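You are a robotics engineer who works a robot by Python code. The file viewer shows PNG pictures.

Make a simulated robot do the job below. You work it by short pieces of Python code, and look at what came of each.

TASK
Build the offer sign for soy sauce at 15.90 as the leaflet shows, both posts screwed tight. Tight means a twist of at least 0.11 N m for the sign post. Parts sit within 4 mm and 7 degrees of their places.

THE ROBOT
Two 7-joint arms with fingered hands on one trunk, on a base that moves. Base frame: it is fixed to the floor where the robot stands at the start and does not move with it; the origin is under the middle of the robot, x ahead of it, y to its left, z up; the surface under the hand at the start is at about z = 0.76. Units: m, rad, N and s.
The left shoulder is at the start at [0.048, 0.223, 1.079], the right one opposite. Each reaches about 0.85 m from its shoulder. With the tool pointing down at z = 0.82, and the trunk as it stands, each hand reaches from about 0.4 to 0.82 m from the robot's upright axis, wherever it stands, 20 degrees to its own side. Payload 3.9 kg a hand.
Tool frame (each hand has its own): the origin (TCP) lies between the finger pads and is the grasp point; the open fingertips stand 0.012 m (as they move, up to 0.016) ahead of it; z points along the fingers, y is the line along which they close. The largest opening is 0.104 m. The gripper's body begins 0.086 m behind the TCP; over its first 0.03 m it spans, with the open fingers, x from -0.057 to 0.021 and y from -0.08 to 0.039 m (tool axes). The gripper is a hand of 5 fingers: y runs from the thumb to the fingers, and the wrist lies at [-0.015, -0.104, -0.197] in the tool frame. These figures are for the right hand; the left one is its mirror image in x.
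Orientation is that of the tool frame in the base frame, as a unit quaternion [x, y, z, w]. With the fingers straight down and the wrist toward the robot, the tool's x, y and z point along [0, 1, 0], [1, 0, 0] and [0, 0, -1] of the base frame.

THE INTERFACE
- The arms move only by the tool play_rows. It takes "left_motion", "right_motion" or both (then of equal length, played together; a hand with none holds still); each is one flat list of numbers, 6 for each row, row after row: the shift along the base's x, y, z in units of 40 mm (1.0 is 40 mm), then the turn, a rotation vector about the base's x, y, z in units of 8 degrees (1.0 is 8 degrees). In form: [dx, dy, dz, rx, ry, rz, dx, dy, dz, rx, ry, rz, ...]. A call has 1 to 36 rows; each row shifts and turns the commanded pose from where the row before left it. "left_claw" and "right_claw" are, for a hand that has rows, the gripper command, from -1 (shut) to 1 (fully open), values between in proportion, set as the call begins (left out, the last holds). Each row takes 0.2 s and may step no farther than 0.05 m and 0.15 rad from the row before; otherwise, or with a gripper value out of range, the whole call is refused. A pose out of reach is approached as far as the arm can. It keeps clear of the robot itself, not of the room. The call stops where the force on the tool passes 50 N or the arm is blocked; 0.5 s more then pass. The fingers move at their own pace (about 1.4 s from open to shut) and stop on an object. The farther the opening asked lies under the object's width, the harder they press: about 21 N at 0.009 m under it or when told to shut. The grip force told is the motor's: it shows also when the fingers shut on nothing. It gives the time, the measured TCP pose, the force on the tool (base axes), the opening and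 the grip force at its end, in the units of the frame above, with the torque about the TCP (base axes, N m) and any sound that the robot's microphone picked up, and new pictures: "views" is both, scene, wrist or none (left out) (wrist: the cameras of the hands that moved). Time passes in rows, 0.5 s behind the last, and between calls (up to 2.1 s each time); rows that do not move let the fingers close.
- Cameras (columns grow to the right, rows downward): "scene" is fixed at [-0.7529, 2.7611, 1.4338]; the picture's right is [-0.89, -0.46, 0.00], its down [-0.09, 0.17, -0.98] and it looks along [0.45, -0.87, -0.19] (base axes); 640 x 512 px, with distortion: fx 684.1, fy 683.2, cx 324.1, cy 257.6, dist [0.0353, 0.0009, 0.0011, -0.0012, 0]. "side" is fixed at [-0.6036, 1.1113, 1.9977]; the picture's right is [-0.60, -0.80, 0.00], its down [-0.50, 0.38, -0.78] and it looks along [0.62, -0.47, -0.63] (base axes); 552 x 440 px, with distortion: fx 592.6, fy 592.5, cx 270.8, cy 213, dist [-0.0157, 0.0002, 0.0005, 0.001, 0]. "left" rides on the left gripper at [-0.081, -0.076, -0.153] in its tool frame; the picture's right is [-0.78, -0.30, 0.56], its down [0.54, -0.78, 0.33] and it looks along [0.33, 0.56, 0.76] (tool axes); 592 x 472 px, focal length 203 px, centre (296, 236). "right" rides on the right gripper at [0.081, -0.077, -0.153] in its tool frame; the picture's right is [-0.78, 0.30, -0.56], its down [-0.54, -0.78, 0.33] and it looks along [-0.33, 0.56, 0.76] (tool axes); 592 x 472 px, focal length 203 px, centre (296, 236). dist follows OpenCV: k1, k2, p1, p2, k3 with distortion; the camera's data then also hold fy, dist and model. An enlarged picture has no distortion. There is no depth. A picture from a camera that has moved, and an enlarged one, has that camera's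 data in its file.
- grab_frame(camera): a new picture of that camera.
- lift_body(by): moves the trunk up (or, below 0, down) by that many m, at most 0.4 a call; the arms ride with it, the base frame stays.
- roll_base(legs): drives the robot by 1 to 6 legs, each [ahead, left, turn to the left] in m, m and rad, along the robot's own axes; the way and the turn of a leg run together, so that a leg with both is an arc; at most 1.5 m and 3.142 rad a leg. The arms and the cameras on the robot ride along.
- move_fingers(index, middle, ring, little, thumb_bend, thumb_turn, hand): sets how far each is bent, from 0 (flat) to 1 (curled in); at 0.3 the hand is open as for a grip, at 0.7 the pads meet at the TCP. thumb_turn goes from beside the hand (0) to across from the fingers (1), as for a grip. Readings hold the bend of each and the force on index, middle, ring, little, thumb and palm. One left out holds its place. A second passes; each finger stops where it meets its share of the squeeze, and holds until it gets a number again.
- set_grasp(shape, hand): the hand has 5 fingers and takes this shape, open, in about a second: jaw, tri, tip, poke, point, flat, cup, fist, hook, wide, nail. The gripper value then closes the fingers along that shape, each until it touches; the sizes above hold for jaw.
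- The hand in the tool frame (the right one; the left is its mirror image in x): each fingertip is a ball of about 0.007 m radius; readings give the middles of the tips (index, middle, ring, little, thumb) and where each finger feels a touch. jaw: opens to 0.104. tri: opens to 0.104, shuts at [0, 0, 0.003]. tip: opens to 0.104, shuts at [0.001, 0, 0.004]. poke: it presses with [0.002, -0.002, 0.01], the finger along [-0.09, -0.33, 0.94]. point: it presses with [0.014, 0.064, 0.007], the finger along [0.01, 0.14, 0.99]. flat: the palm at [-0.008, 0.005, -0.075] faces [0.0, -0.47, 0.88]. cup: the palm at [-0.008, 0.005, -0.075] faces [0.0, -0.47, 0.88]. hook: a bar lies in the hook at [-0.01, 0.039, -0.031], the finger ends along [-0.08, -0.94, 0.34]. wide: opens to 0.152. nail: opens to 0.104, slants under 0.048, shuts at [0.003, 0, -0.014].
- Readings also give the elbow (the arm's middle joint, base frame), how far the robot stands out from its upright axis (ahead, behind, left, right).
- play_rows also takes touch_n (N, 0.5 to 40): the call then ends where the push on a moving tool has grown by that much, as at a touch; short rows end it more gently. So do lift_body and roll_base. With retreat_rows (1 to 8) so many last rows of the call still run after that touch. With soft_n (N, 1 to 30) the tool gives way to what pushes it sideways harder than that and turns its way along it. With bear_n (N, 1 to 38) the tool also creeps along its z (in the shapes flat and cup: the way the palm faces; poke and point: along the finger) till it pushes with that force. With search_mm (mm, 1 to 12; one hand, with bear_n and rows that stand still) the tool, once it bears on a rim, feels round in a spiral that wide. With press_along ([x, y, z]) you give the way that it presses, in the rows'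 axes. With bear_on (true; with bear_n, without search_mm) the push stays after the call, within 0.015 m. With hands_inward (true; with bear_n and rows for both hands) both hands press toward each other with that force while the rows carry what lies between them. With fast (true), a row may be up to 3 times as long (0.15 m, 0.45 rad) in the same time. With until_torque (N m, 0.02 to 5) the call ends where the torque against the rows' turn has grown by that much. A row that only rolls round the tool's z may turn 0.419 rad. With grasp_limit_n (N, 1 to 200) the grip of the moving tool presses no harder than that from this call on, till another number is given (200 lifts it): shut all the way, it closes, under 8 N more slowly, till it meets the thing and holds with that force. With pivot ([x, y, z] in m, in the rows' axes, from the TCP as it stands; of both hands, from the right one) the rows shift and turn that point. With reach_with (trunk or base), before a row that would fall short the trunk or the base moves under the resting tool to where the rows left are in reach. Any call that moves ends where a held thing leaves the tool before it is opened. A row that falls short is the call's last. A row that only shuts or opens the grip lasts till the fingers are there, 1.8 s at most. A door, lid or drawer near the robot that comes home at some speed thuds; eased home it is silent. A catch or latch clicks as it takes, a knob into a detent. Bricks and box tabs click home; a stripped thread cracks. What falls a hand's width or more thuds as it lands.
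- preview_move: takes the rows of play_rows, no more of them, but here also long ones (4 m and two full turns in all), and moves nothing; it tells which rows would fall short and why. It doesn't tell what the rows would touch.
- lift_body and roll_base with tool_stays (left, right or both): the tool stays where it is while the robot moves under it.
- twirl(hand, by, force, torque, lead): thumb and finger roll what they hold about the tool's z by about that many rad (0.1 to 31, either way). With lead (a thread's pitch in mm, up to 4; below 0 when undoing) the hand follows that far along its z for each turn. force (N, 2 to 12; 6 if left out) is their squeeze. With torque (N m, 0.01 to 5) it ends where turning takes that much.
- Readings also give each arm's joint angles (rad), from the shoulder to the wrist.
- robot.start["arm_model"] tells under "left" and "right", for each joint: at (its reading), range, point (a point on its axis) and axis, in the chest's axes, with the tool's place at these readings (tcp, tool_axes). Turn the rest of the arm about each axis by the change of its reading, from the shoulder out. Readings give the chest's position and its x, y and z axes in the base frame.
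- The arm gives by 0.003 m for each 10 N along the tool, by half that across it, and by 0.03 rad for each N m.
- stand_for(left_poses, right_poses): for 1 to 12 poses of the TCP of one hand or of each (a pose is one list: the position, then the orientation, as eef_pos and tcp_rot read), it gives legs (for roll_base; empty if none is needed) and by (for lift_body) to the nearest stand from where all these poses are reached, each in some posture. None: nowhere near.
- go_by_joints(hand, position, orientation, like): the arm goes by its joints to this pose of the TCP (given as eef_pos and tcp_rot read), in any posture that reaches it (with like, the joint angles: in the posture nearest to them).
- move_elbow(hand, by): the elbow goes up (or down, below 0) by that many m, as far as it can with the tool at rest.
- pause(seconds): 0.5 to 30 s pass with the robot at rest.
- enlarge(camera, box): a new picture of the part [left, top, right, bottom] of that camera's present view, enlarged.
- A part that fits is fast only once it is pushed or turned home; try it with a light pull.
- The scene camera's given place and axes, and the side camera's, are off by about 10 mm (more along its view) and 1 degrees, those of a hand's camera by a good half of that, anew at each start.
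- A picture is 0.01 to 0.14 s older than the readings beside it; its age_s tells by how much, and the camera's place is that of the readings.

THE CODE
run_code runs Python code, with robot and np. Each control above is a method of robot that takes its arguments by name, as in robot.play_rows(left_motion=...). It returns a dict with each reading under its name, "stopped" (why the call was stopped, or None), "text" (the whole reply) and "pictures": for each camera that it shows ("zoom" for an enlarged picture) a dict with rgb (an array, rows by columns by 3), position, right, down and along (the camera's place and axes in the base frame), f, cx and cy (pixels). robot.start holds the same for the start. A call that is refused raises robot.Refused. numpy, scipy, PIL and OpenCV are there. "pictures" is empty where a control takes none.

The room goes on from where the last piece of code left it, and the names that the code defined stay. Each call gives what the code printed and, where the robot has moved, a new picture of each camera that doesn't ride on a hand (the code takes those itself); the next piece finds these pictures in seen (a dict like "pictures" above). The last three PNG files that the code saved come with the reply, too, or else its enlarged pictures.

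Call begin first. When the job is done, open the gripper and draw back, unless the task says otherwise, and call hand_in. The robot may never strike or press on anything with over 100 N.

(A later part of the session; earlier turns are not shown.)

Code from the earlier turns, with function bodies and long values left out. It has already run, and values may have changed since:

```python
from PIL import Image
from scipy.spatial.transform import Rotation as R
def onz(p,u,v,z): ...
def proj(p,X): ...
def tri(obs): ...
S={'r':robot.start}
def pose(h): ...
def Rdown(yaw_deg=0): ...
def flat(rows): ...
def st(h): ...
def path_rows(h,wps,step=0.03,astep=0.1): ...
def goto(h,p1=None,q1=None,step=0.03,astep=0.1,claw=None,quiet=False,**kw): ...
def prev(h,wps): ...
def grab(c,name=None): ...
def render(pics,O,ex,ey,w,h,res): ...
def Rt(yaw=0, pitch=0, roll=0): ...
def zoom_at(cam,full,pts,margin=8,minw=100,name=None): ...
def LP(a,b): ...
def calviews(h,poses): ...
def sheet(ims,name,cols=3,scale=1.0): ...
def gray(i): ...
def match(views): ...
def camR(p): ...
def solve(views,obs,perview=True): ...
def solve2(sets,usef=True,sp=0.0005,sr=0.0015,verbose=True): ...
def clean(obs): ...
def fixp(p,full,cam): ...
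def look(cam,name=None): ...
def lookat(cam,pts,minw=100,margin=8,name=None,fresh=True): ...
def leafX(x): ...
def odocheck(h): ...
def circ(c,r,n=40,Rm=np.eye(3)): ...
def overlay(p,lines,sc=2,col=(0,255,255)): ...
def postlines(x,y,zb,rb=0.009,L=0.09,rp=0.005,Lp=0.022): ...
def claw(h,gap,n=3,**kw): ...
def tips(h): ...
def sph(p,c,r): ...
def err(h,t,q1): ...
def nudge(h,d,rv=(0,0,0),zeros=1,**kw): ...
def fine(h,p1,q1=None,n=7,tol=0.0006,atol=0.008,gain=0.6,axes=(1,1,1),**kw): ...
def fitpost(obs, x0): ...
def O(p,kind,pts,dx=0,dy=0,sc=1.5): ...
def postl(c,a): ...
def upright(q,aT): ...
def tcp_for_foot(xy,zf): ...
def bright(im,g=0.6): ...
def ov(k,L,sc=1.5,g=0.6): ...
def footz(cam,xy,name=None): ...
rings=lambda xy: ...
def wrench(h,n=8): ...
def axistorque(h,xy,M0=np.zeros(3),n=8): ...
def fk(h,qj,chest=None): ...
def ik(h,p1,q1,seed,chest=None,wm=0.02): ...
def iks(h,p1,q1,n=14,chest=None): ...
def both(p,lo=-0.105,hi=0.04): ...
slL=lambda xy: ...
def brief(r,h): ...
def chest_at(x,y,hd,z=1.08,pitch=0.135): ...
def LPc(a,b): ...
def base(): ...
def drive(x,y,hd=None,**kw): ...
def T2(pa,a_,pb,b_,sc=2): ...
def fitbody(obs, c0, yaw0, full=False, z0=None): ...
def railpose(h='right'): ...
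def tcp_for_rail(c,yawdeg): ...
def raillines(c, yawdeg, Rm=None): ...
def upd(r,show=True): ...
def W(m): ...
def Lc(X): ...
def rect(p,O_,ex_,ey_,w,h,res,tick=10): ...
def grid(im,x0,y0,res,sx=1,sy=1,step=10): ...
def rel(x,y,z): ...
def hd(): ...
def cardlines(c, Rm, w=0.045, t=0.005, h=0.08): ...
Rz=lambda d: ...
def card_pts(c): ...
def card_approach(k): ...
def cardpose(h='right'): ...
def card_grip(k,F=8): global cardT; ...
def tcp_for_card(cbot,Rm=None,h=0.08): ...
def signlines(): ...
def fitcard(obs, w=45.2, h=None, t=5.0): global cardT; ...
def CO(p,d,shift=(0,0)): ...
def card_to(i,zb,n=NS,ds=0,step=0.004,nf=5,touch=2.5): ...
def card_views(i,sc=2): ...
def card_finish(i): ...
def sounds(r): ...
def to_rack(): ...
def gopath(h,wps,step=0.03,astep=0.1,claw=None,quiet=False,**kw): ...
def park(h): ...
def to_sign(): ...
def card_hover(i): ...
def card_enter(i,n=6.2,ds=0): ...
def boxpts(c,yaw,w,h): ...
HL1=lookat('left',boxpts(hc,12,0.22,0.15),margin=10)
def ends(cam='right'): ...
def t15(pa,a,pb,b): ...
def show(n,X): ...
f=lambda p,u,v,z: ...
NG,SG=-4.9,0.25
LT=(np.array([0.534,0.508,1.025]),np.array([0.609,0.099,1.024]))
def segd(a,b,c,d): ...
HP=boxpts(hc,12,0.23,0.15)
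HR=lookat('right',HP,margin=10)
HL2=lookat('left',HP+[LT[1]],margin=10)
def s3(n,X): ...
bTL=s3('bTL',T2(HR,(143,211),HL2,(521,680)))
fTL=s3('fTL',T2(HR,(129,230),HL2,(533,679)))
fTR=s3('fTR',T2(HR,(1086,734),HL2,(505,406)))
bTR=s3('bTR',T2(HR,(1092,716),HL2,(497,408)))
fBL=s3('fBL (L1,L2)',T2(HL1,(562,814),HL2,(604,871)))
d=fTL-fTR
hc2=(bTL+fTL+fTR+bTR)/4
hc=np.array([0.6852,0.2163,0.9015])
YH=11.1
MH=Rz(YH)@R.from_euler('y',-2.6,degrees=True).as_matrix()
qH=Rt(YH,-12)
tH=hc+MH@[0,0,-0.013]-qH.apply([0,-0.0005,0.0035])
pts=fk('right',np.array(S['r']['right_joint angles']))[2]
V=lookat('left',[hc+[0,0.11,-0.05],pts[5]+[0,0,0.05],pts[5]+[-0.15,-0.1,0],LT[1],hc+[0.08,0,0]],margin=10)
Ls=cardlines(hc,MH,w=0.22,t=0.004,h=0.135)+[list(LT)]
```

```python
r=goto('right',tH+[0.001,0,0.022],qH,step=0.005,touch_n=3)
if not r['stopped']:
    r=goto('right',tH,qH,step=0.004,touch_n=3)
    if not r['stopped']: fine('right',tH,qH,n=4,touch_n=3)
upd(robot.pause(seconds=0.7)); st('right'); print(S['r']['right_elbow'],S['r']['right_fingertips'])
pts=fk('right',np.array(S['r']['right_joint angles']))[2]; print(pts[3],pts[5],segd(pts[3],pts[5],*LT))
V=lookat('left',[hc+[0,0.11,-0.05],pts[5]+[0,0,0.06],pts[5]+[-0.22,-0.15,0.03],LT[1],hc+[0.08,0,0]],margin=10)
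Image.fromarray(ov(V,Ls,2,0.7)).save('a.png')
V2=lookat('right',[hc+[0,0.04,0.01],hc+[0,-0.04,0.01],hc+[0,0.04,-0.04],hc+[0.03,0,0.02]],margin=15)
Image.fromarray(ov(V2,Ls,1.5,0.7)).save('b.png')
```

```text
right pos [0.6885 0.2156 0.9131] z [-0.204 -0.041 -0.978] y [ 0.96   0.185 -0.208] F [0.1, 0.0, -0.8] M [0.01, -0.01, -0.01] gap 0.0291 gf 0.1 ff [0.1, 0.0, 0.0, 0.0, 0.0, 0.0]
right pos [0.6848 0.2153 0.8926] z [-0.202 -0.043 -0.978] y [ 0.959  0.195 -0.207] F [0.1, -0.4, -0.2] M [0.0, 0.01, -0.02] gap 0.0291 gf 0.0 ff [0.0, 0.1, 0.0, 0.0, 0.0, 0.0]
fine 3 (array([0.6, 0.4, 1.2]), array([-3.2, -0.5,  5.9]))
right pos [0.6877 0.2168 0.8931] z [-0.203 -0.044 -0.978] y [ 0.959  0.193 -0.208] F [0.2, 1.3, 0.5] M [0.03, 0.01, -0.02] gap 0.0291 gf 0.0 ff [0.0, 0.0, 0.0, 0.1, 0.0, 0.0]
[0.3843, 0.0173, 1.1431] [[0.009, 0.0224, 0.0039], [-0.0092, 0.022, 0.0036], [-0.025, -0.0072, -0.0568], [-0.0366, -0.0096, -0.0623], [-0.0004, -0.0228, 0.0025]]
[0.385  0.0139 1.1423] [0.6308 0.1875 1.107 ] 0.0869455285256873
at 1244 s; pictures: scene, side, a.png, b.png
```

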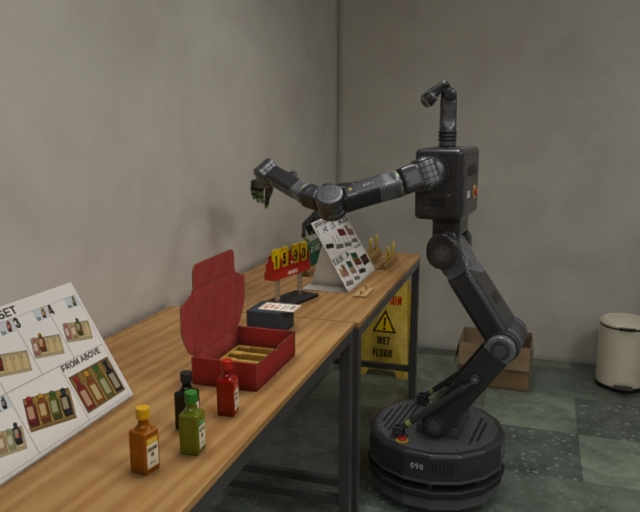

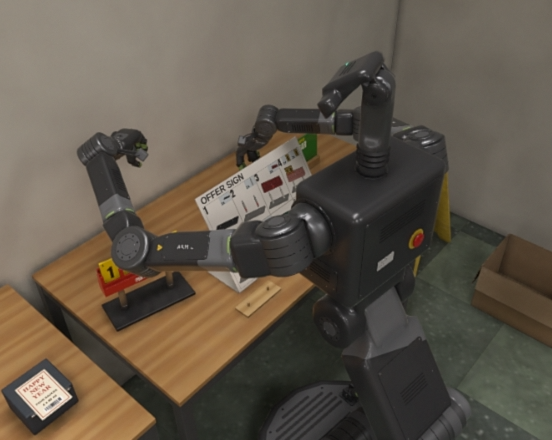

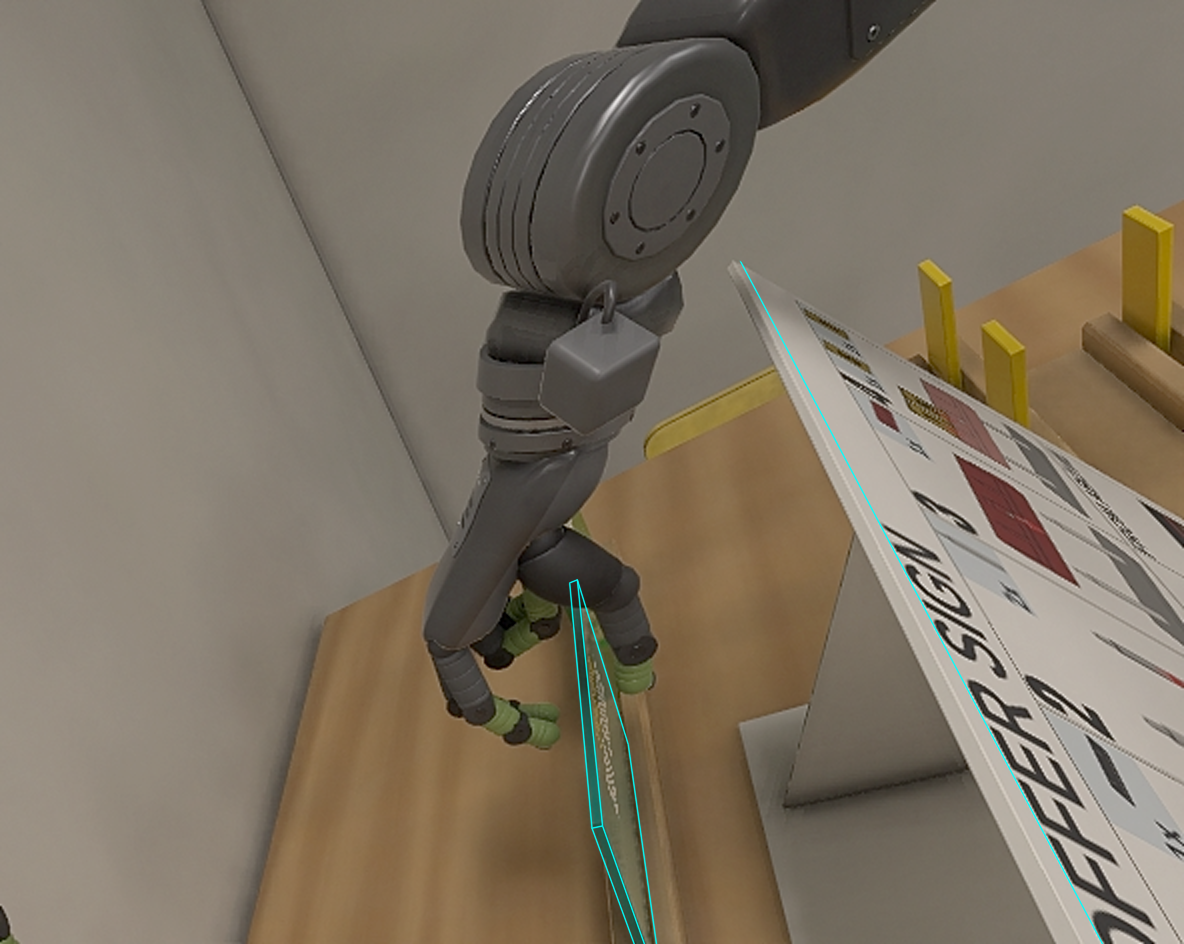

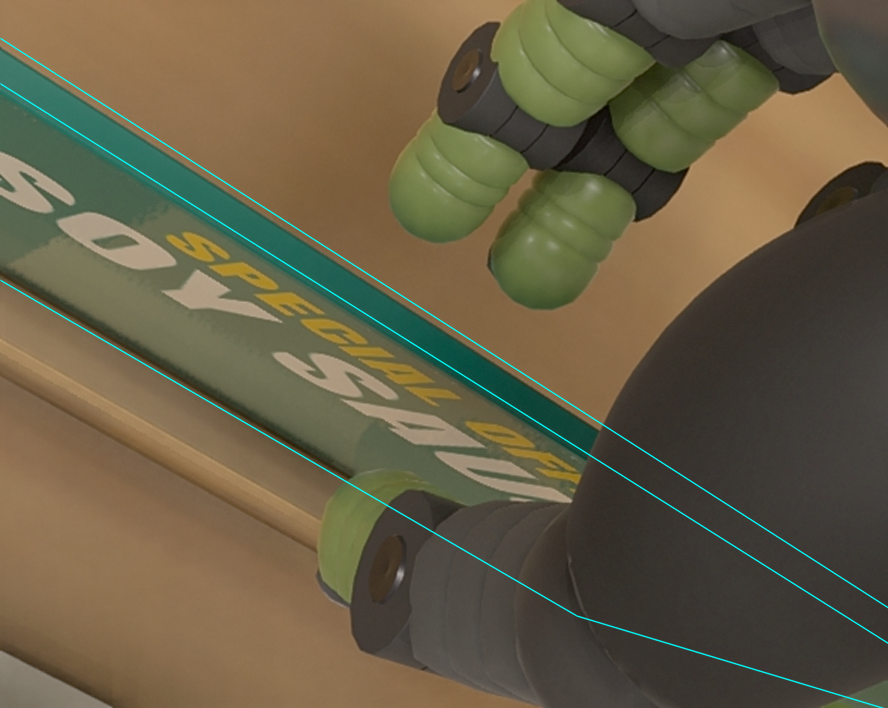

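```python
p,q=pose('right'); goto('right',p+[-0.0008,0,-0.003],None,step=0.002,touch_n=3)
claw('right',0.012,n=2,grasp_limit_n=4)
claw('right',0.0,n=1,grasp_limit_n=4); claw('right',0.0,n=3,grasp_limit_n=12)
r=upd(robot.pause(seconds=0.6)); print(r['right_mean force'],r['right_fingertips'],r.get('right_touch'))
p,q=pose('right'); cardT=(q.inv().apply(hc-p),q.inv()*R.from_matrix(MH)); print(cardT[0])
goto('right',p+[0,0,0.010],None,step=0.002,touch_n=5)
r=upd(robot.pause(seconds=0.8)); print(r['right_mean force'],r['right_moment'],r['right_fingertips'],r.get('right_touch'))
def hl(): 
    c,M=cardpose(); return cardlines(c,M,w=0.22,t=0.004,h=0.135)
def hpts():
    c,M=cardpose(); return [c+M@[0,b*0.11,-k*0.135] for b in(-1,1) for k in(0,1)]
V=lookat('left',hpts(),margin=15); V2=lookat('right',hpts()[2:]+[cardpose()[0]],margin=10)
Image.fromarray(ov(V,hl(),2,0.7)).save('a.png'); Image.fromarray(ov(V2,hl(),2,0.7)).save('b.png')
```

```text
right pos [0.686  0.2169 0.89  ] z [-0.203 -0.044 -0.978] y [ 0.959  0.193 -0.208] F [0.4, 0.4, -0.3] M [0.0, -0.01, -0.02] gap 0.0291 gf 0.0 ff [0.0, 0.0, 0.1, 0.0, 0.1, 0.1]
right pos [0.6859 0.217  0.89  ] z [-0.203 -0.044 -0.978] y [ 0.959  0.193 -0.208] F [0.2, 0.1, 0.0] M [0.03, -0.03, 0.0] gap 0.013 gf 0.1 ff [0.1, 0.1, 0.0, 0.0, 0.1, 0.0]
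right pos [0.6859 0.2171 0.8897] z [-0.203 -0.044 -0.978] y [ 0.959  0.193 -0.208] F [-0.2, 0.0, -0.3] M [0.03, -0.02, -0.02] gap 0.0007 gf 3.8 ff [2.5, 2.0, 0.1, 0.1, 4.3, 0.0]
right pos [0.686  0.2171 0.8898] z [-0.202 -0.043 -0.978] y [ 0.959  0.195 -0.207] F [0.9, 0.7, 0.3] M [0.01, -0.03, 0.01] gap 0.0001 gf 11.9 ff [5.9, 5.8, 0.1, 0.0, 11.3, 0.0]
[0.7, -0.15, 0.07] [[0.0092, 0.0061, 0.0041], [-0.0086, 0.0063, 0.004], [-0.0249, -0.0048, -0.0644], [-0.0362, -0.0063, -0.0716], [0.0004, -0.0089, 0.0035]] [[0.01, 0.0019, 0.0048], [-0.0092, 0.0005, 0.0051], None, None, [-0.0001, -0.0039, 0.0007]]
[-0.0006 -0.0034 -0.0113]
right pos [0.6864 0.2176 0.9005] z [-0.202 -0.043 -0.978] y [ 0.959  0.194 -0.207] F [0.3, 0.0, -1.1] M [0.01, -0.03, -0.01] gap 0.0001 gf 12.1 ff [5.9, 5.8, 0.0, 0.0, 11.2, 0.0]
[0.71, 0.07, -0.56] [-0.02, -0.05, 0.06] [[0.0092, 0.0061, 0.0041], [-0.0086, 0.0063, 0.004], [-0.0249, -0.0048, -0.0644], [-0.0362, -0.0063, -0.0716], [0.0004, -0.0089, 0.0035]] [[0.0092, 0.002, 0.0053], [-0.0088, 0.0006, 0.0054], None, None, [0.0006, -0.0029, 0.0011]]
at 1251 s; pictures: scene, side, a.png, b.png
```

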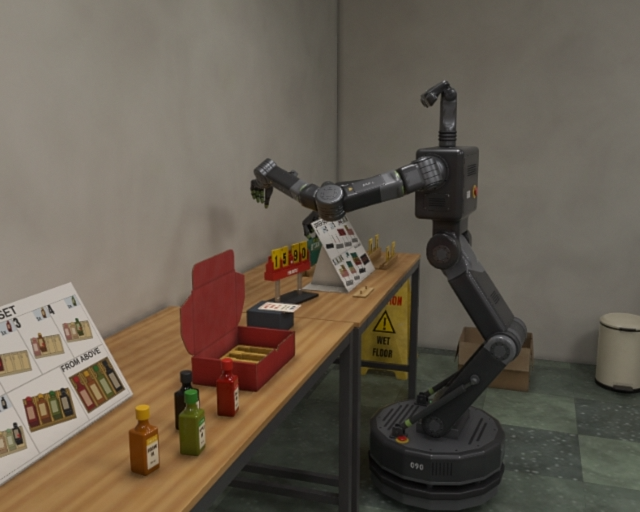

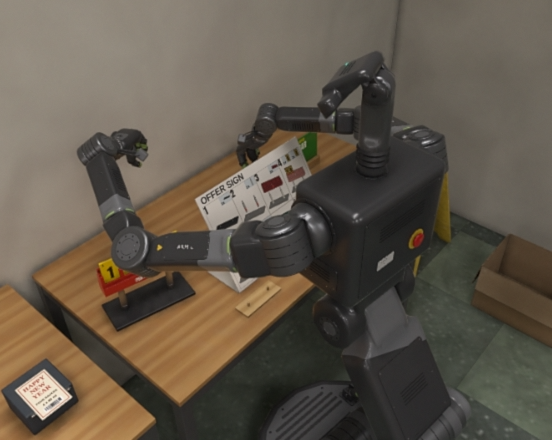

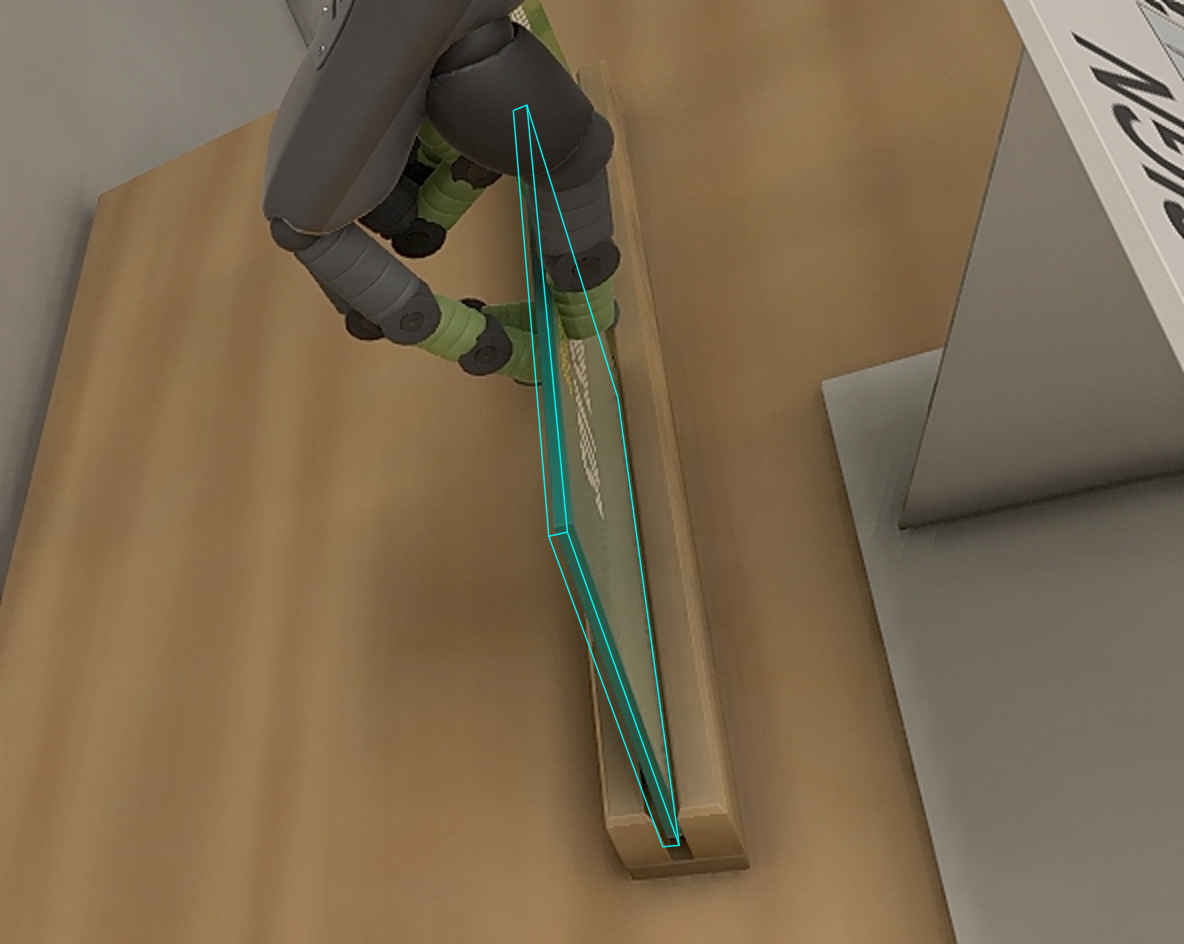

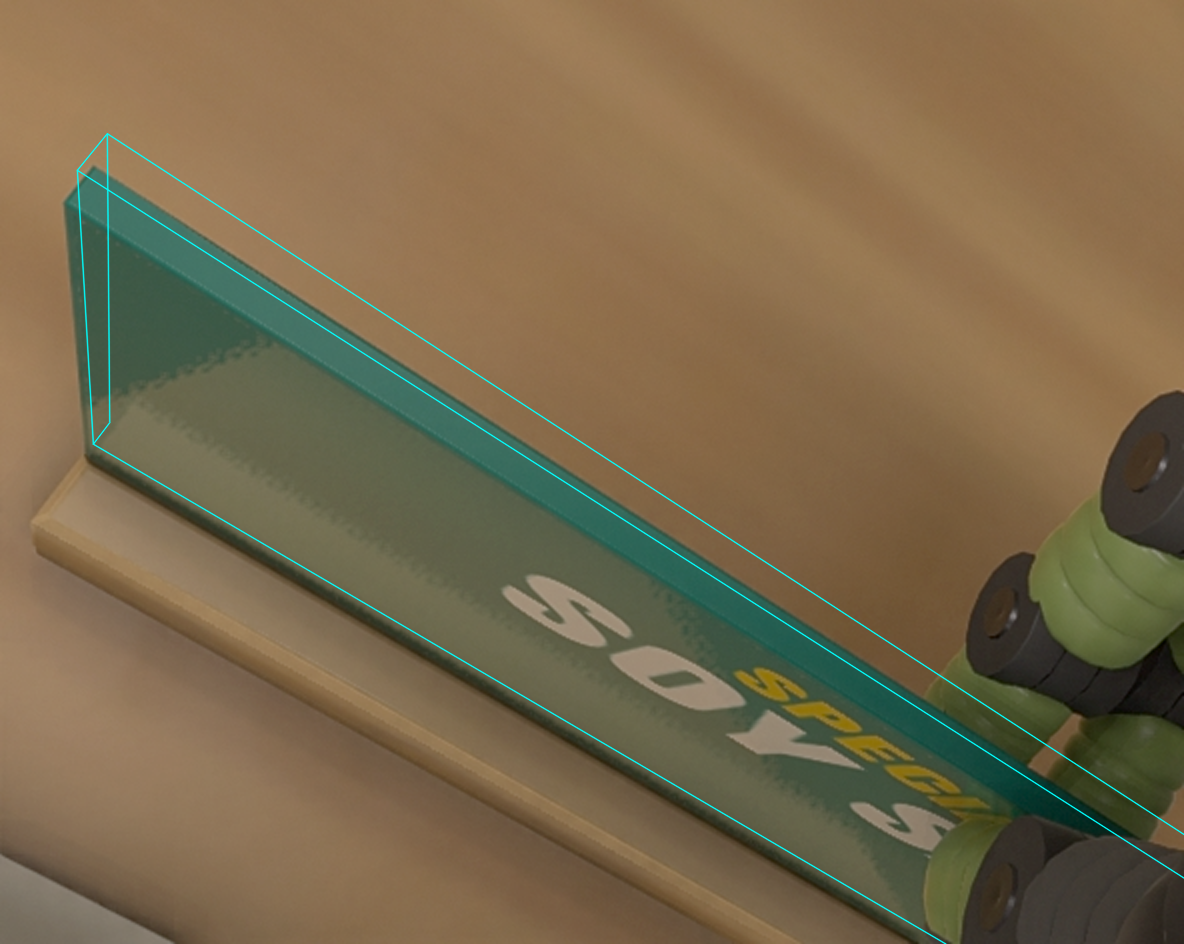

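```python
p,q=pose('right')
goto('right',p+[0.006,0.0012,0.004],Rt(YH,-8),step=0.002,astep=0.012,touch_n=5)
r=upd(robot.pause(seconds=0.6)); print(r['right_mean force'],r['right_moment'])
p,q=pose('right'); goto('right',p+[0.002,0.001,0.03],None,step=0.003,touch_n=5)
r=upd(robot.pause(seconds=0.8)); print(r['right_mean force'],r['right_moment'],r['right_fingertips'],r.get('right_touch'))
V=lookat('left',hpts(),margin=15); V2=lookat('right',hpts()[2:]+[cardpose()[0]],margin=15)
Image.fromarray(ov(V,hl(),2,0.7)).save('a.png'); Image.fromarray(ov(V2,hl(),2,0.7)).save('b.png')
```

```text
right pos [0.692  0.2187 0.9035] z [-0.142 -0.025 -0.99 ] y [ 0.97   0.194 -0.144] F [-0.2, 0.1, -1.6] M [-0.01, 0.01, -0.04] gap 0.0003 gf 12.3 ff [6.1, 5.2, 0.0, 0.1, 11.3, 0.1]
[0.17, 0.02, -1.0] [0.0, -0.05, 0.01]
right pos [0.6934 0.2197 0.9335] z [-0.142 -0.022 -0.99 ] y [ 0.971  0.193 -0.144] F [0.4, 1.1, -0.4] M [-0.02, 0.03, 0.0] gap 0.0 gf 12.2 ff [5.7, 5.0, 0.0, 0.0, 10.6, 0.0]
[0.14, -0.15, -0.87] [0.02, 0.0, -0.01] [[0.0092, 0.0061, 0.0041], [-0.0086, 0.0063, 0.004], [-0.0251, -0.0038, -0.066], [-0.0362, -0.0063, -0.0716], [-0.0004, -0.0079, 0.0031]] [[0.0092, 0.0014, 0.0038], [-0.0087, 0.0017, 0.0038], None, None, [0.0004, -0.0032, 0.0032]]
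at 1257 s; pictures: scene, side, a.png, b.png
```

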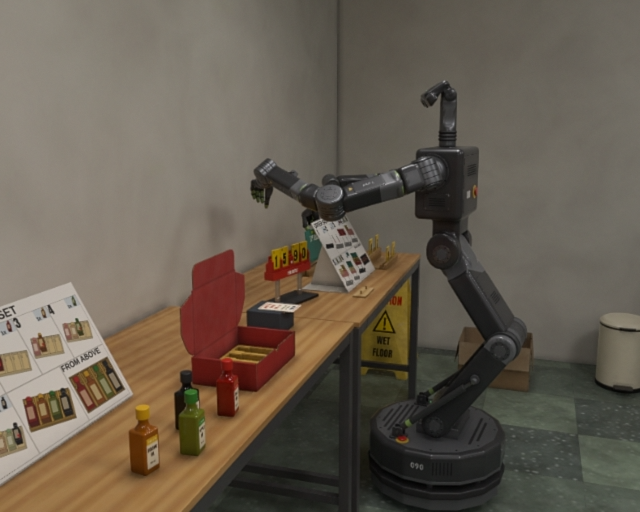

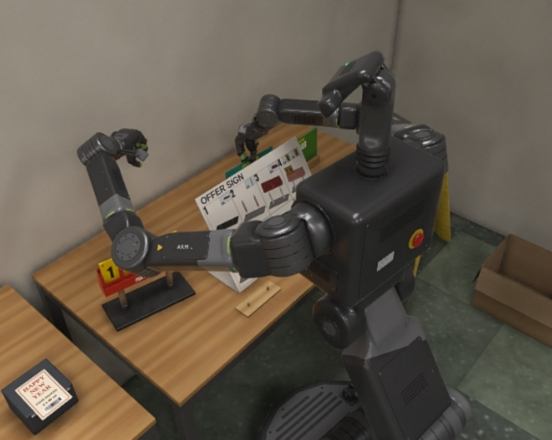

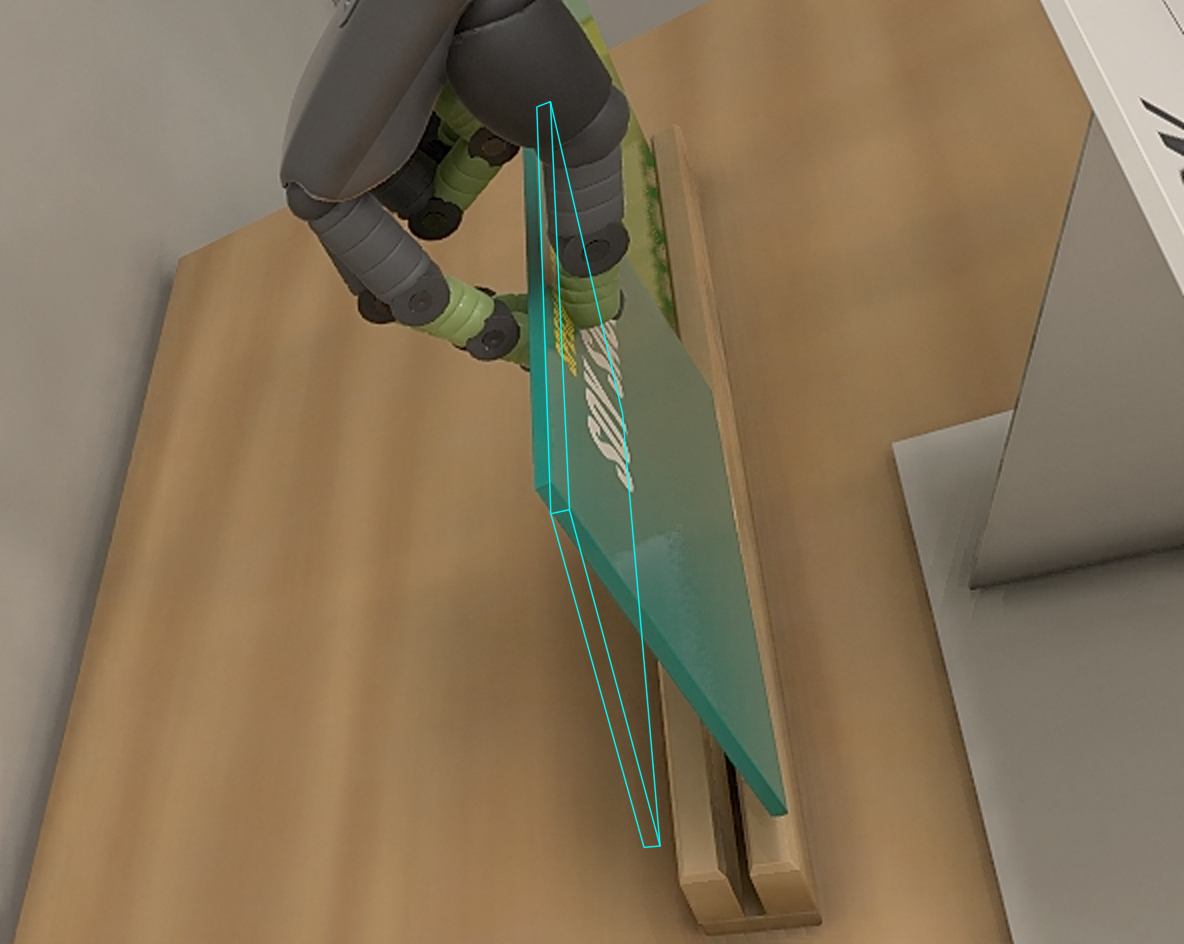

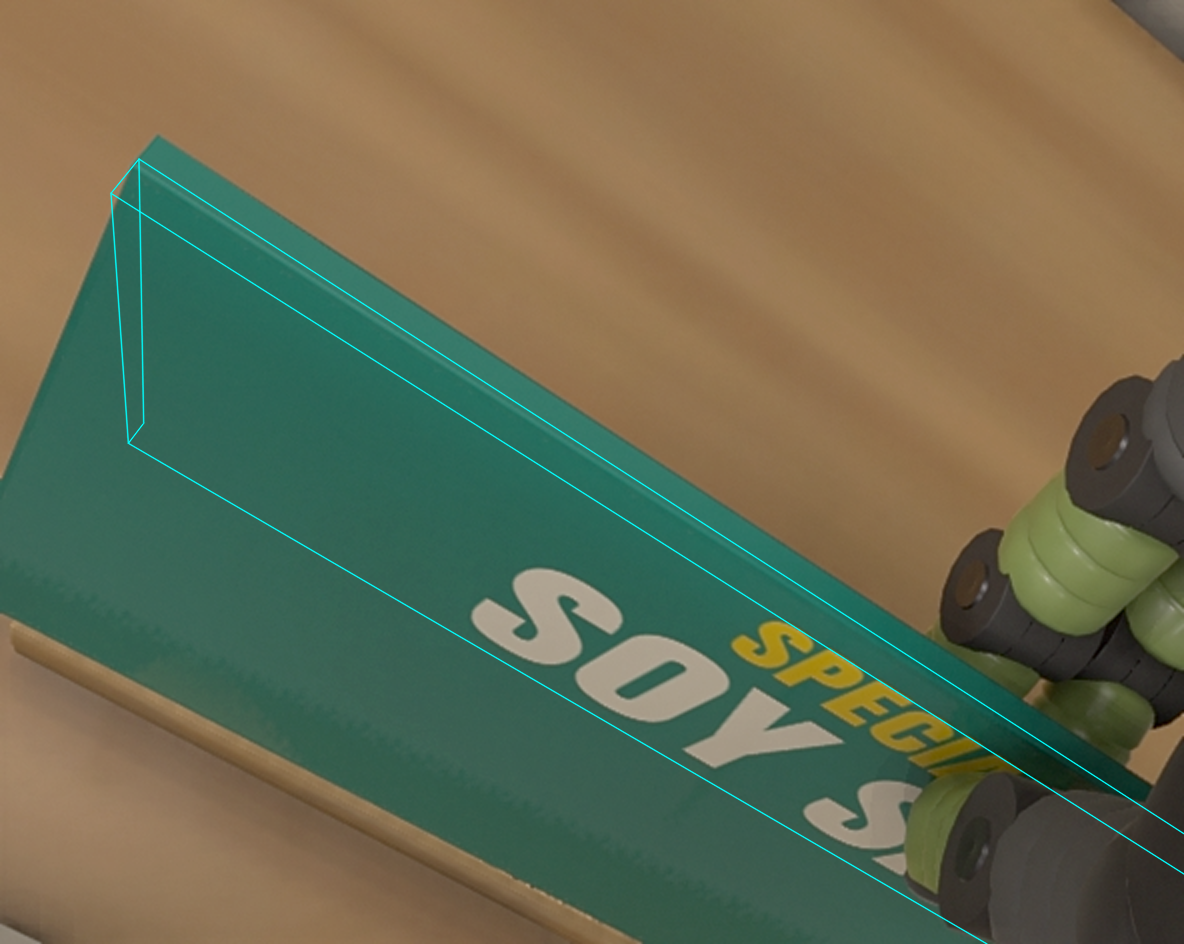

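```python
cardT=(np.array([-0.0006,-0.0008,-0.0113]),Rt(0).inv()*R.from_matrix(Rz(0)))
p,q=pose('right')
gopath('right',[(p+[0.003,0.006,0.05],Rt(YH,-6)),([0.695,0.235,1.08],Rt(YH,0)),([0.68,0.235,1.22],Rt(YH,0))],step=0.008,astep=0.02)
r=upd(robot.pause(seconds=0.8)); print(r['right_mean force'],r['right_moment'],r['right_fingertips'],r.get('right_touch'))
V=lookat('left',hpts(),margin=15); V2=lookat('right',hpts()[2:]+[cardpose()[0]],margin=15)
Image.fromarray(ov(V,hl(),2,0.7)).save('a.png'); Image.fromarray(ov(V2,hl(),2,0.7)).save('b.png')
```

```text
right pos [0.6809 0.2363 1.2193] z [ 0.008  0.004 -1.   ] y [0.982 0.187 0.009] F [-0.1, 0.0, -1.0] M [-0.05, 0.0, 0.02] gap 0.0004 gf 12.0 ff [5.7, 5.3, 0.0, 0.0, 11.1, 0.0]
[-0.27, -0.13, -0.56] [-0.02, 0.01, 0.02] [[0.0071, 0.0058, 0.0038], [-0.0086, 0.0063, 0.004], [-0.0251, -0.0038, -0.066], [-0.0362, -0.0063, -0.0716], [-0.0012, -0.0085, 0.0035]] [[0.0071, 0.0016, 0.0041], [-0.0097, 0.001, 0.0046], None, None, [-0.0009, -0.0029, 0.0029]]
at 1266 s; pictures: scene, side, a.png, b.png
```

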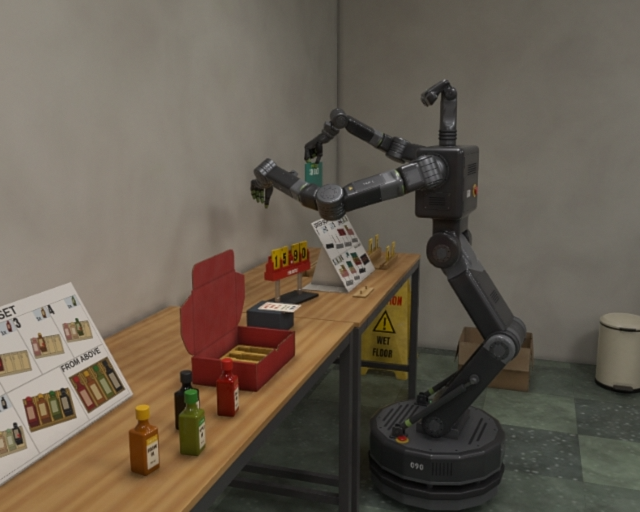

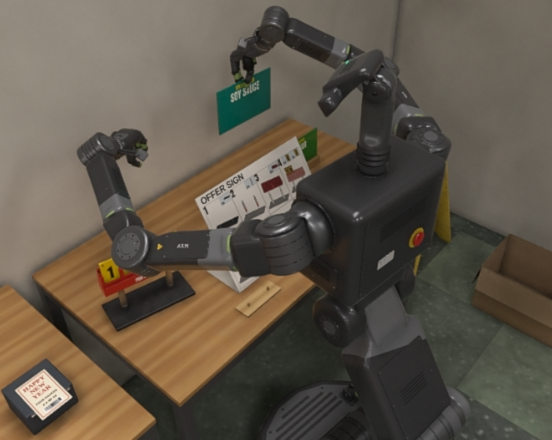

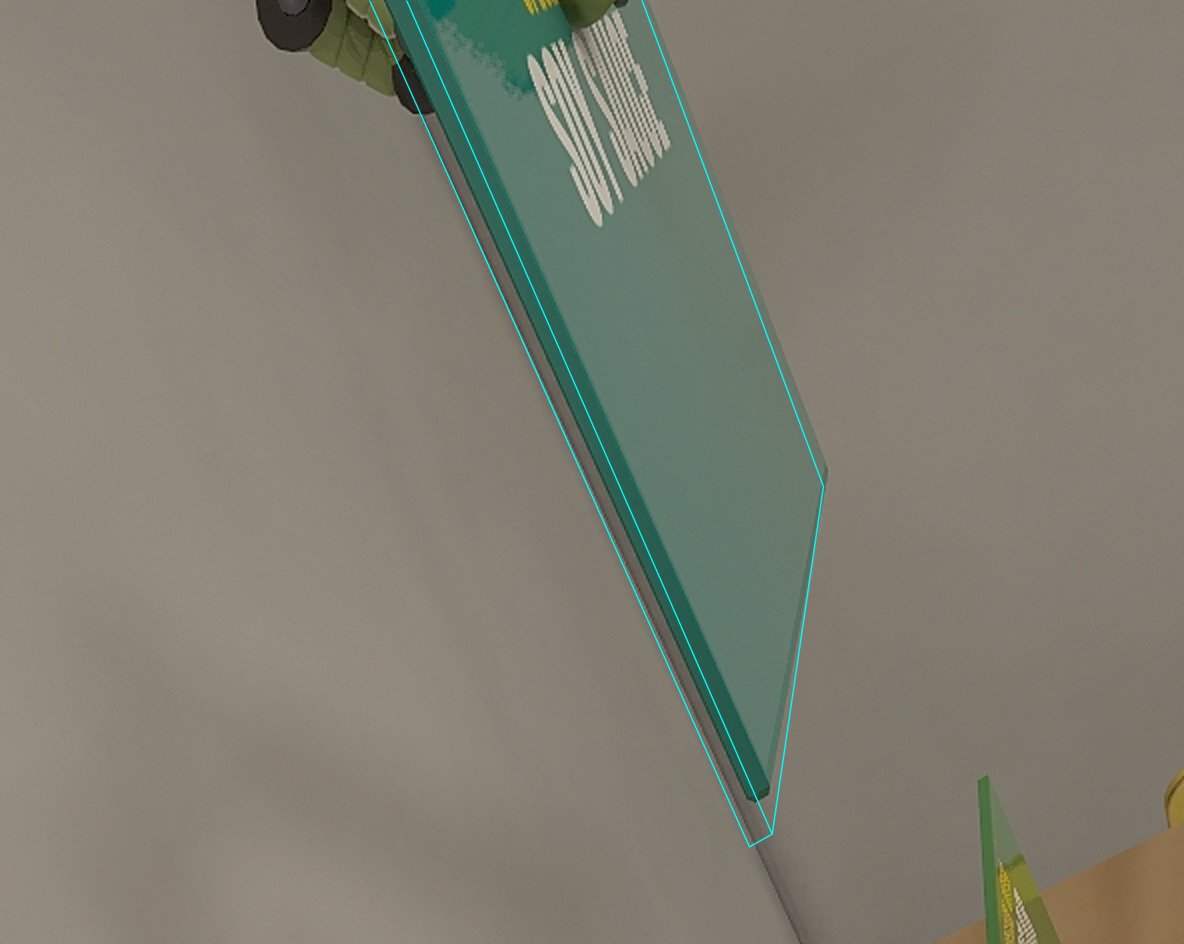

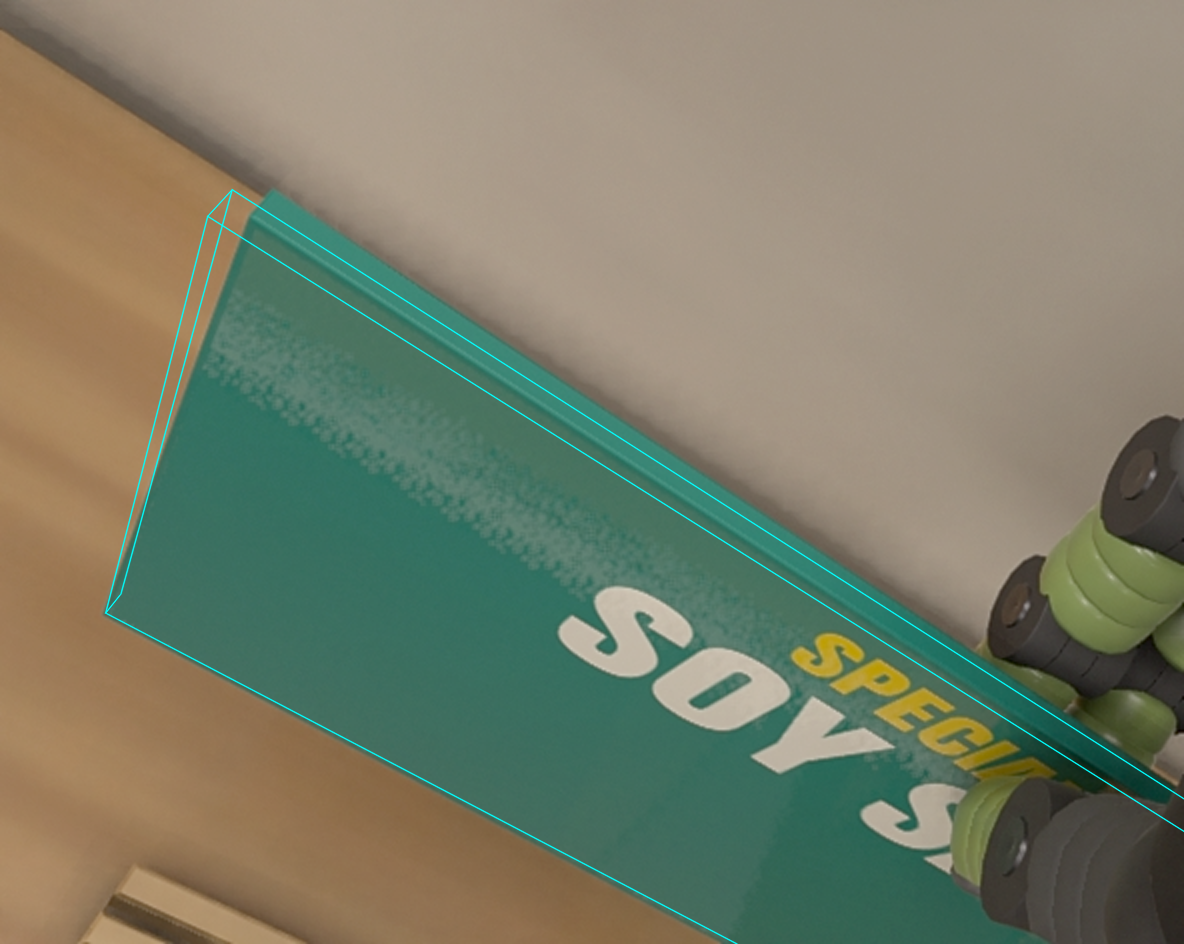

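```python
ql=np.array(S['r']['left_joint angles']); qr=np.array(S['r']['right_joint angles'])
print(Rt(-60,30).as_matrix().round(2))
for (bx,by,h_,cz,pt) in[(-0.11,0.70,-3,1.10,0.12),(-0.11,0.70,-12,1.10,0.12),(-0.11,0.72,-15,1.12,0.1)]:
    ch=chest_at(bx,by,h_,cz,pt)
    for zt in(1.016,1.12):
        x,e,mg,el=ik('right',W((NG,0,(zt-0.8631)*1000)),Rt(-3),qr,ch); print('R',(bx,by,h_),zt,x.round(2),'e %.3f mg %.2f'%(e,mg),el.round(2))
    for yaw,pit,cam in[(-55,35,W((0,-300,200))),(-45,45,W((0,-290,190))),(-60,45,W((-10,-310,180)))]:
        q=Rt(yaw,pit); t=cam-q.apply([-0.081,-0.076,-0.153])
        x,e,mg,el=ik('left',t,q,ql,ch); print('   L',yaw,pit,'tcp',t.round(3),Lc(t),x.round(2),'e %.3f mg %.2f'%(e,mg),el.round(2),fk('left',x,ch)[2][5].round(2))
```

```text
[[ 0.87  0.43  0.25]
 [ 0.5  -0.75 -0.43]
 [ 0.    0.5  -0.87]]
R (-0.11, 0.7, -3) 1.016 [ 1.92  0.08 -1.55  1.11  1.2  -1.38  1.07] e 0.000 mg 0.48 [0.24 0.45 1.17]
R (-0.11, 0.7, -3) 1.12 [ 2.1  -0.01 -1.52  0.88  1.35 -1.46  0.89] e 0.000 mg 0.39 [0.23 0.48 1.23]
   L -55 35 tcp [0.694 0.923 0.981] [-156.6 -232.5  118.3] [ 1.6   0.33 -0.26  0.13  1.51 -1.15 -1.42] e 0.244 mg 0.10 [0.27 1.   1.09] [0.56 1.08 1.08]
   L -45 45 tcp [0.713 0.932 0.999] [-174.8 -242.8  135.6] [ 1.57  0.32  0.06  0.13  1.39 -1.02 -1.48] e 0.122 mg 0.10 [0.27 1.   1.08] [0.56 1.08 1.06]
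   L -60 45 tcp [0.703 0.909 0.989] [-166.6 -219.2  125.6] [ 1.56  0.32 -0.18  0.13  1.65 -1.16 -1.55] e 0.377 mg 0.09 [0.27 1.   1.07] [0.56 1.08 1.06]
R (-0.11, 0.7, -12) 1.016 [ 1.9  -0.18 -1.51  0.86  1.2  -1.32  0.92] e 0.000 mg 0.22 [0.21 0.48 1.16]
R (-0.11, 0.7, -12) 1.12 [ 2.09 -0.31 -1.45  0.52  1.35 -1.4   0.7 ] e 0.001 mg 0.09 [0.19 0.53 1.22]
   L -55 35 tcp [0.694 0.923 0.981] [-156.6 -232.5  118.3] [ 1.59  0.51 -0.01  0.14  1.29 -1.27 -1.42] e 0.048 mg 0.10 [0.3  1.   1.09] [0.59 1.09 1.08]
   L -45 45 tcp [0.713 0.932 0.999] [-174.8 -242.8  135.6] [ 1.35  0.51  0.1   0.51  1.38 -1.12 -1.26] e 0.000 mg 0.47 [0.29 1.01 1.02] [0.57 1.09 1.06]
   L -60 45 tcp [0.703 0.909 0.989] [-166.6 -219.2  125.6] [ 1.54  0.51  0.02  0.13  1.48 -1.28 -1.55] e 0.182 mg 0.10 [0.3  1.   1.07] [0.59 1.09 1.06]
R (-0.11, 0.72, -15) 1.016 [ 1.84 -0.19 -1.5   0.86  1.18 -1.28  0.89] e 0.000 mg 0.21 [0.2  0.49 1.17]
R (-0.11, 0.72, -15) 1.12 [ 2.03 -0.3  -1.46  0.58  1.35 -1.36  0.7 ] e 0.001 mg 0.10 [0.18 0.53 1.23]
   L -55 35 tcp [0.694 0.923 0.981] [-156.6 -232.5  118.3] [ 1.37  0.58 -0.1   0.42  1.45 -1.26 -1.29] e 0.001 mg 0.38 [0.3  1.02 1.06] [0.59 1.09 1.08]
   L -45 45 tcp [0.713 0.932 0.999] [-174.8 -242.8  135.6] [ 1.18  0.55  0.1   0.69  1.42 -1.09 -1.19] e 0.000 mg 0.65 [0.28 1.02 1.  ] [0.57 1.09 1.06]
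   L -60 45 tcp [0.703 0.909 0.989] [-166.6 -219.2  125.6] [ 1.48  0.53  0.15  0.13  1.39 -1.3  -1.57] e 0.095 mg 0.10 [0.31 1.01 1.08] [0.6  1.1  1.06]
at 1266 s; pictures: none, as the robot has not moved
```

```python
gopath('left',[([0.64,0.64,1.20],Rt(-35,15)),([0.45,0.76,1.25],Rt(5))],step=0.02,quiet=True)
goto('right',rel(0.46,-0.20,1.23),Rt(hd()),step=0.01,astep=0.03)
drive(-0.12,0.50,5)
drive(-0.115,0.70,-7)
r=upd(robot.lift_body(by=-0.12,tool_stays='both')); print(r['chest position'],r['left_elbow'],r['right_elbow']); st('right'); st('left')
r=upd(robot.pause(seconds=0.6)); print(r['right_mean force'],r['right_fingertips'],r.get('right_touch'))
PL=look('left'); Image.fromarray(ov(PL,[],2,0.8)).save('a.png')
```

```text
right pos [0.5336 0.1945 1.232 ] z [-0.004 -0.002 -1.   ] y [ 0.997  0.081 -0.004] F [0.5, 0.5, 0.8] M [0.0, -0.01, -0.02] gap 0.0003 gf 11.7 ff [6.1, 5.2, 0.0, 0.0, 11.4, 0.1]
base [-0.1166  0.5045  0.092 ] [0.502, 0.329, 0.603, 0.534]
base [-0.1174  0.6976 -0.125 ] [0.503, 0.328, 0.602, 0.535]
[-0.1192, 0.6988, 1.1224] [0.1357, 1.1701, 1.2013] [0.0967, 0.237, 1.2249]
right pos [0.311  0.4384 1.2336] z [-0.006  0.    -1.   ] y [ 0.992 -0.124 -0.006] F [0.0, 0.1, 0.1] M [0.04, -0.05, 0.0] gap 0.0002 gf 12.0 ff [5.4, 5.5, 0.1, 0.0, 10.9, 0.1]
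left pos [0.3475 1.0078 1.25  ] z [ 0.003  0.005 -1.   ] y [ 0.993 -0.119  0.002] F [-0.2, 0.6, -0.6] M [0.05, 0.0, 0.0] gap 0.0225 gf 0.0 ff [0.0, 0.1, 0.0, 0.0, 0.0, 0.0]
[-0.06, 0.19, -0.53] [[0.0091, 0.0056, 0.0041], [-0.0082, 0.006, 0.0035], [-0.0251, -0.0038, -0.066], [-0.0362, -0.0063, -0.0716], [0.0001, -0.0077, 0.0024]] [[0.0076, 0.0008, 0.0043], [-0.0085, 0.0007, 0.0041], None, None, [-0.0001, -0.0029, 0.0037]]
at 1283 s; pictures: scene, side, a.png
```

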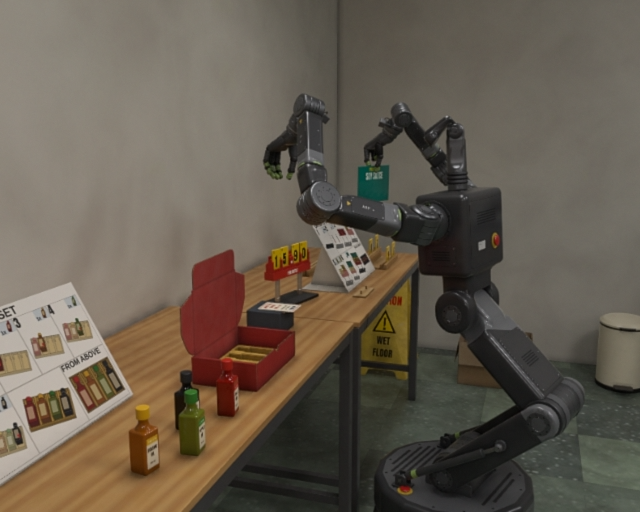

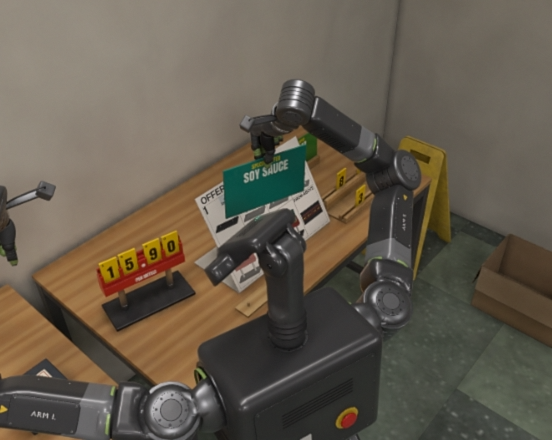

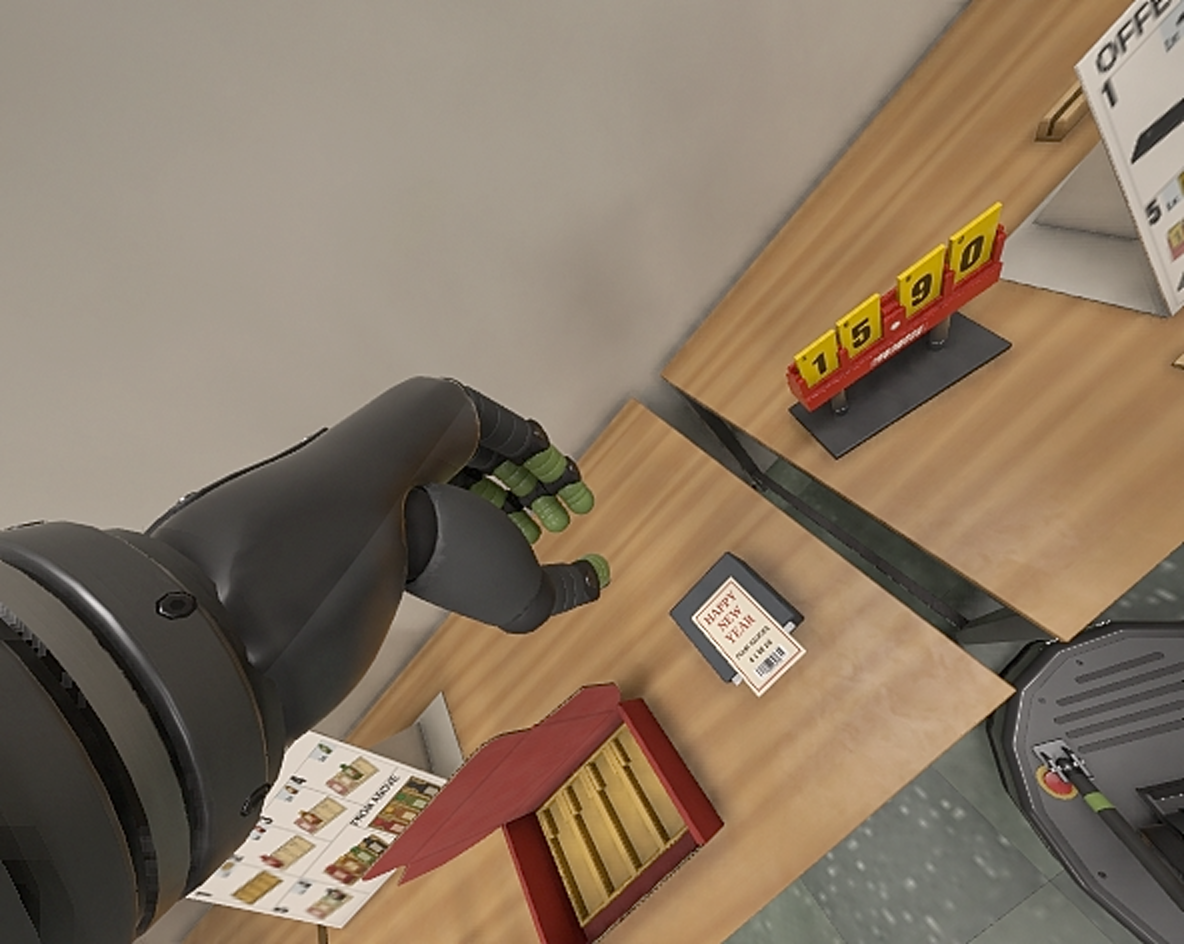

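```python
SC=seen['scene']
for uv,uv2 in[((487,742),(230,250)),((612,686),(241,273)),((640,697),(243,326))]:
    try: print(tri([(PL,uv[0]/2,uv[1]/2),(SC,*uv2)]))
    except Exception as e: print(e)
print(onz(PL,640/2,697/2,0.85),onz(PL,487/2,742/2,1.03))
ql=np.array(S['r']['left_joint angles'])
for yaw,pit,cam in[(-42,40,W((40,-290,200))),(-45,35,W((30,-280,210))),(-45,40,W((25,-270,200)))]:
    q=Rt(yaw,pit); t=cam-q.apply([-0.081,-0.076,-0.153])
    x,e,mg,el=ik('left',t,q,ql); print('   L',yaw,pit,'tcp',t.round(3),Lc(t),x.round(2),'e %.3f mg %.2f'%(e,mg),el.round(2),fk('left',x)[2][5].round(2))
```

```text
(array([0.3312, 1.2448, 1.1022]), [2.75, 2.75])
(array([0.3408, 1.1646, 1.0164]), [7.87, 7.87])
(array([0.3279, 1.2046, 0.877 ]), [7.92, 7.92])
[0.3393 1.2238 0.85  ] [0.3538 1.3238 1.03  ]
   L -42 40 tcp [0.672 0.947 0.995] [-132.8 -255.3  131.6] [ 1.25  0.47 -0.07  0.63  1.4  -1.06 -1.14] e 0.000 mg 0.59 [0.24 1.02 1.02] [0.53 1.1  1.08]
   L -45 35 tcp [0.674 0.932 0.991] [-135.9 -240.7  128.3] [ 1.37  0.44 -0.14  0.46  1.37 -1.11 -1.18] e 0.000 mg 0.43 [0.25 1.01 1.06] [0.54 1.08 1.09]
   L -45 40 tcp [0.683 0.917 0.995] [-145.8 -226.3  131.6] [ 1.36  0.4  -0.03  0.43  1.36 -1.08 -1.26] e 0.000 mg 0.40 [0.25 1.   1.05] [0.55 1.07 1.08]
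at 1283 s; pictures: none, as the robot has not moved
```

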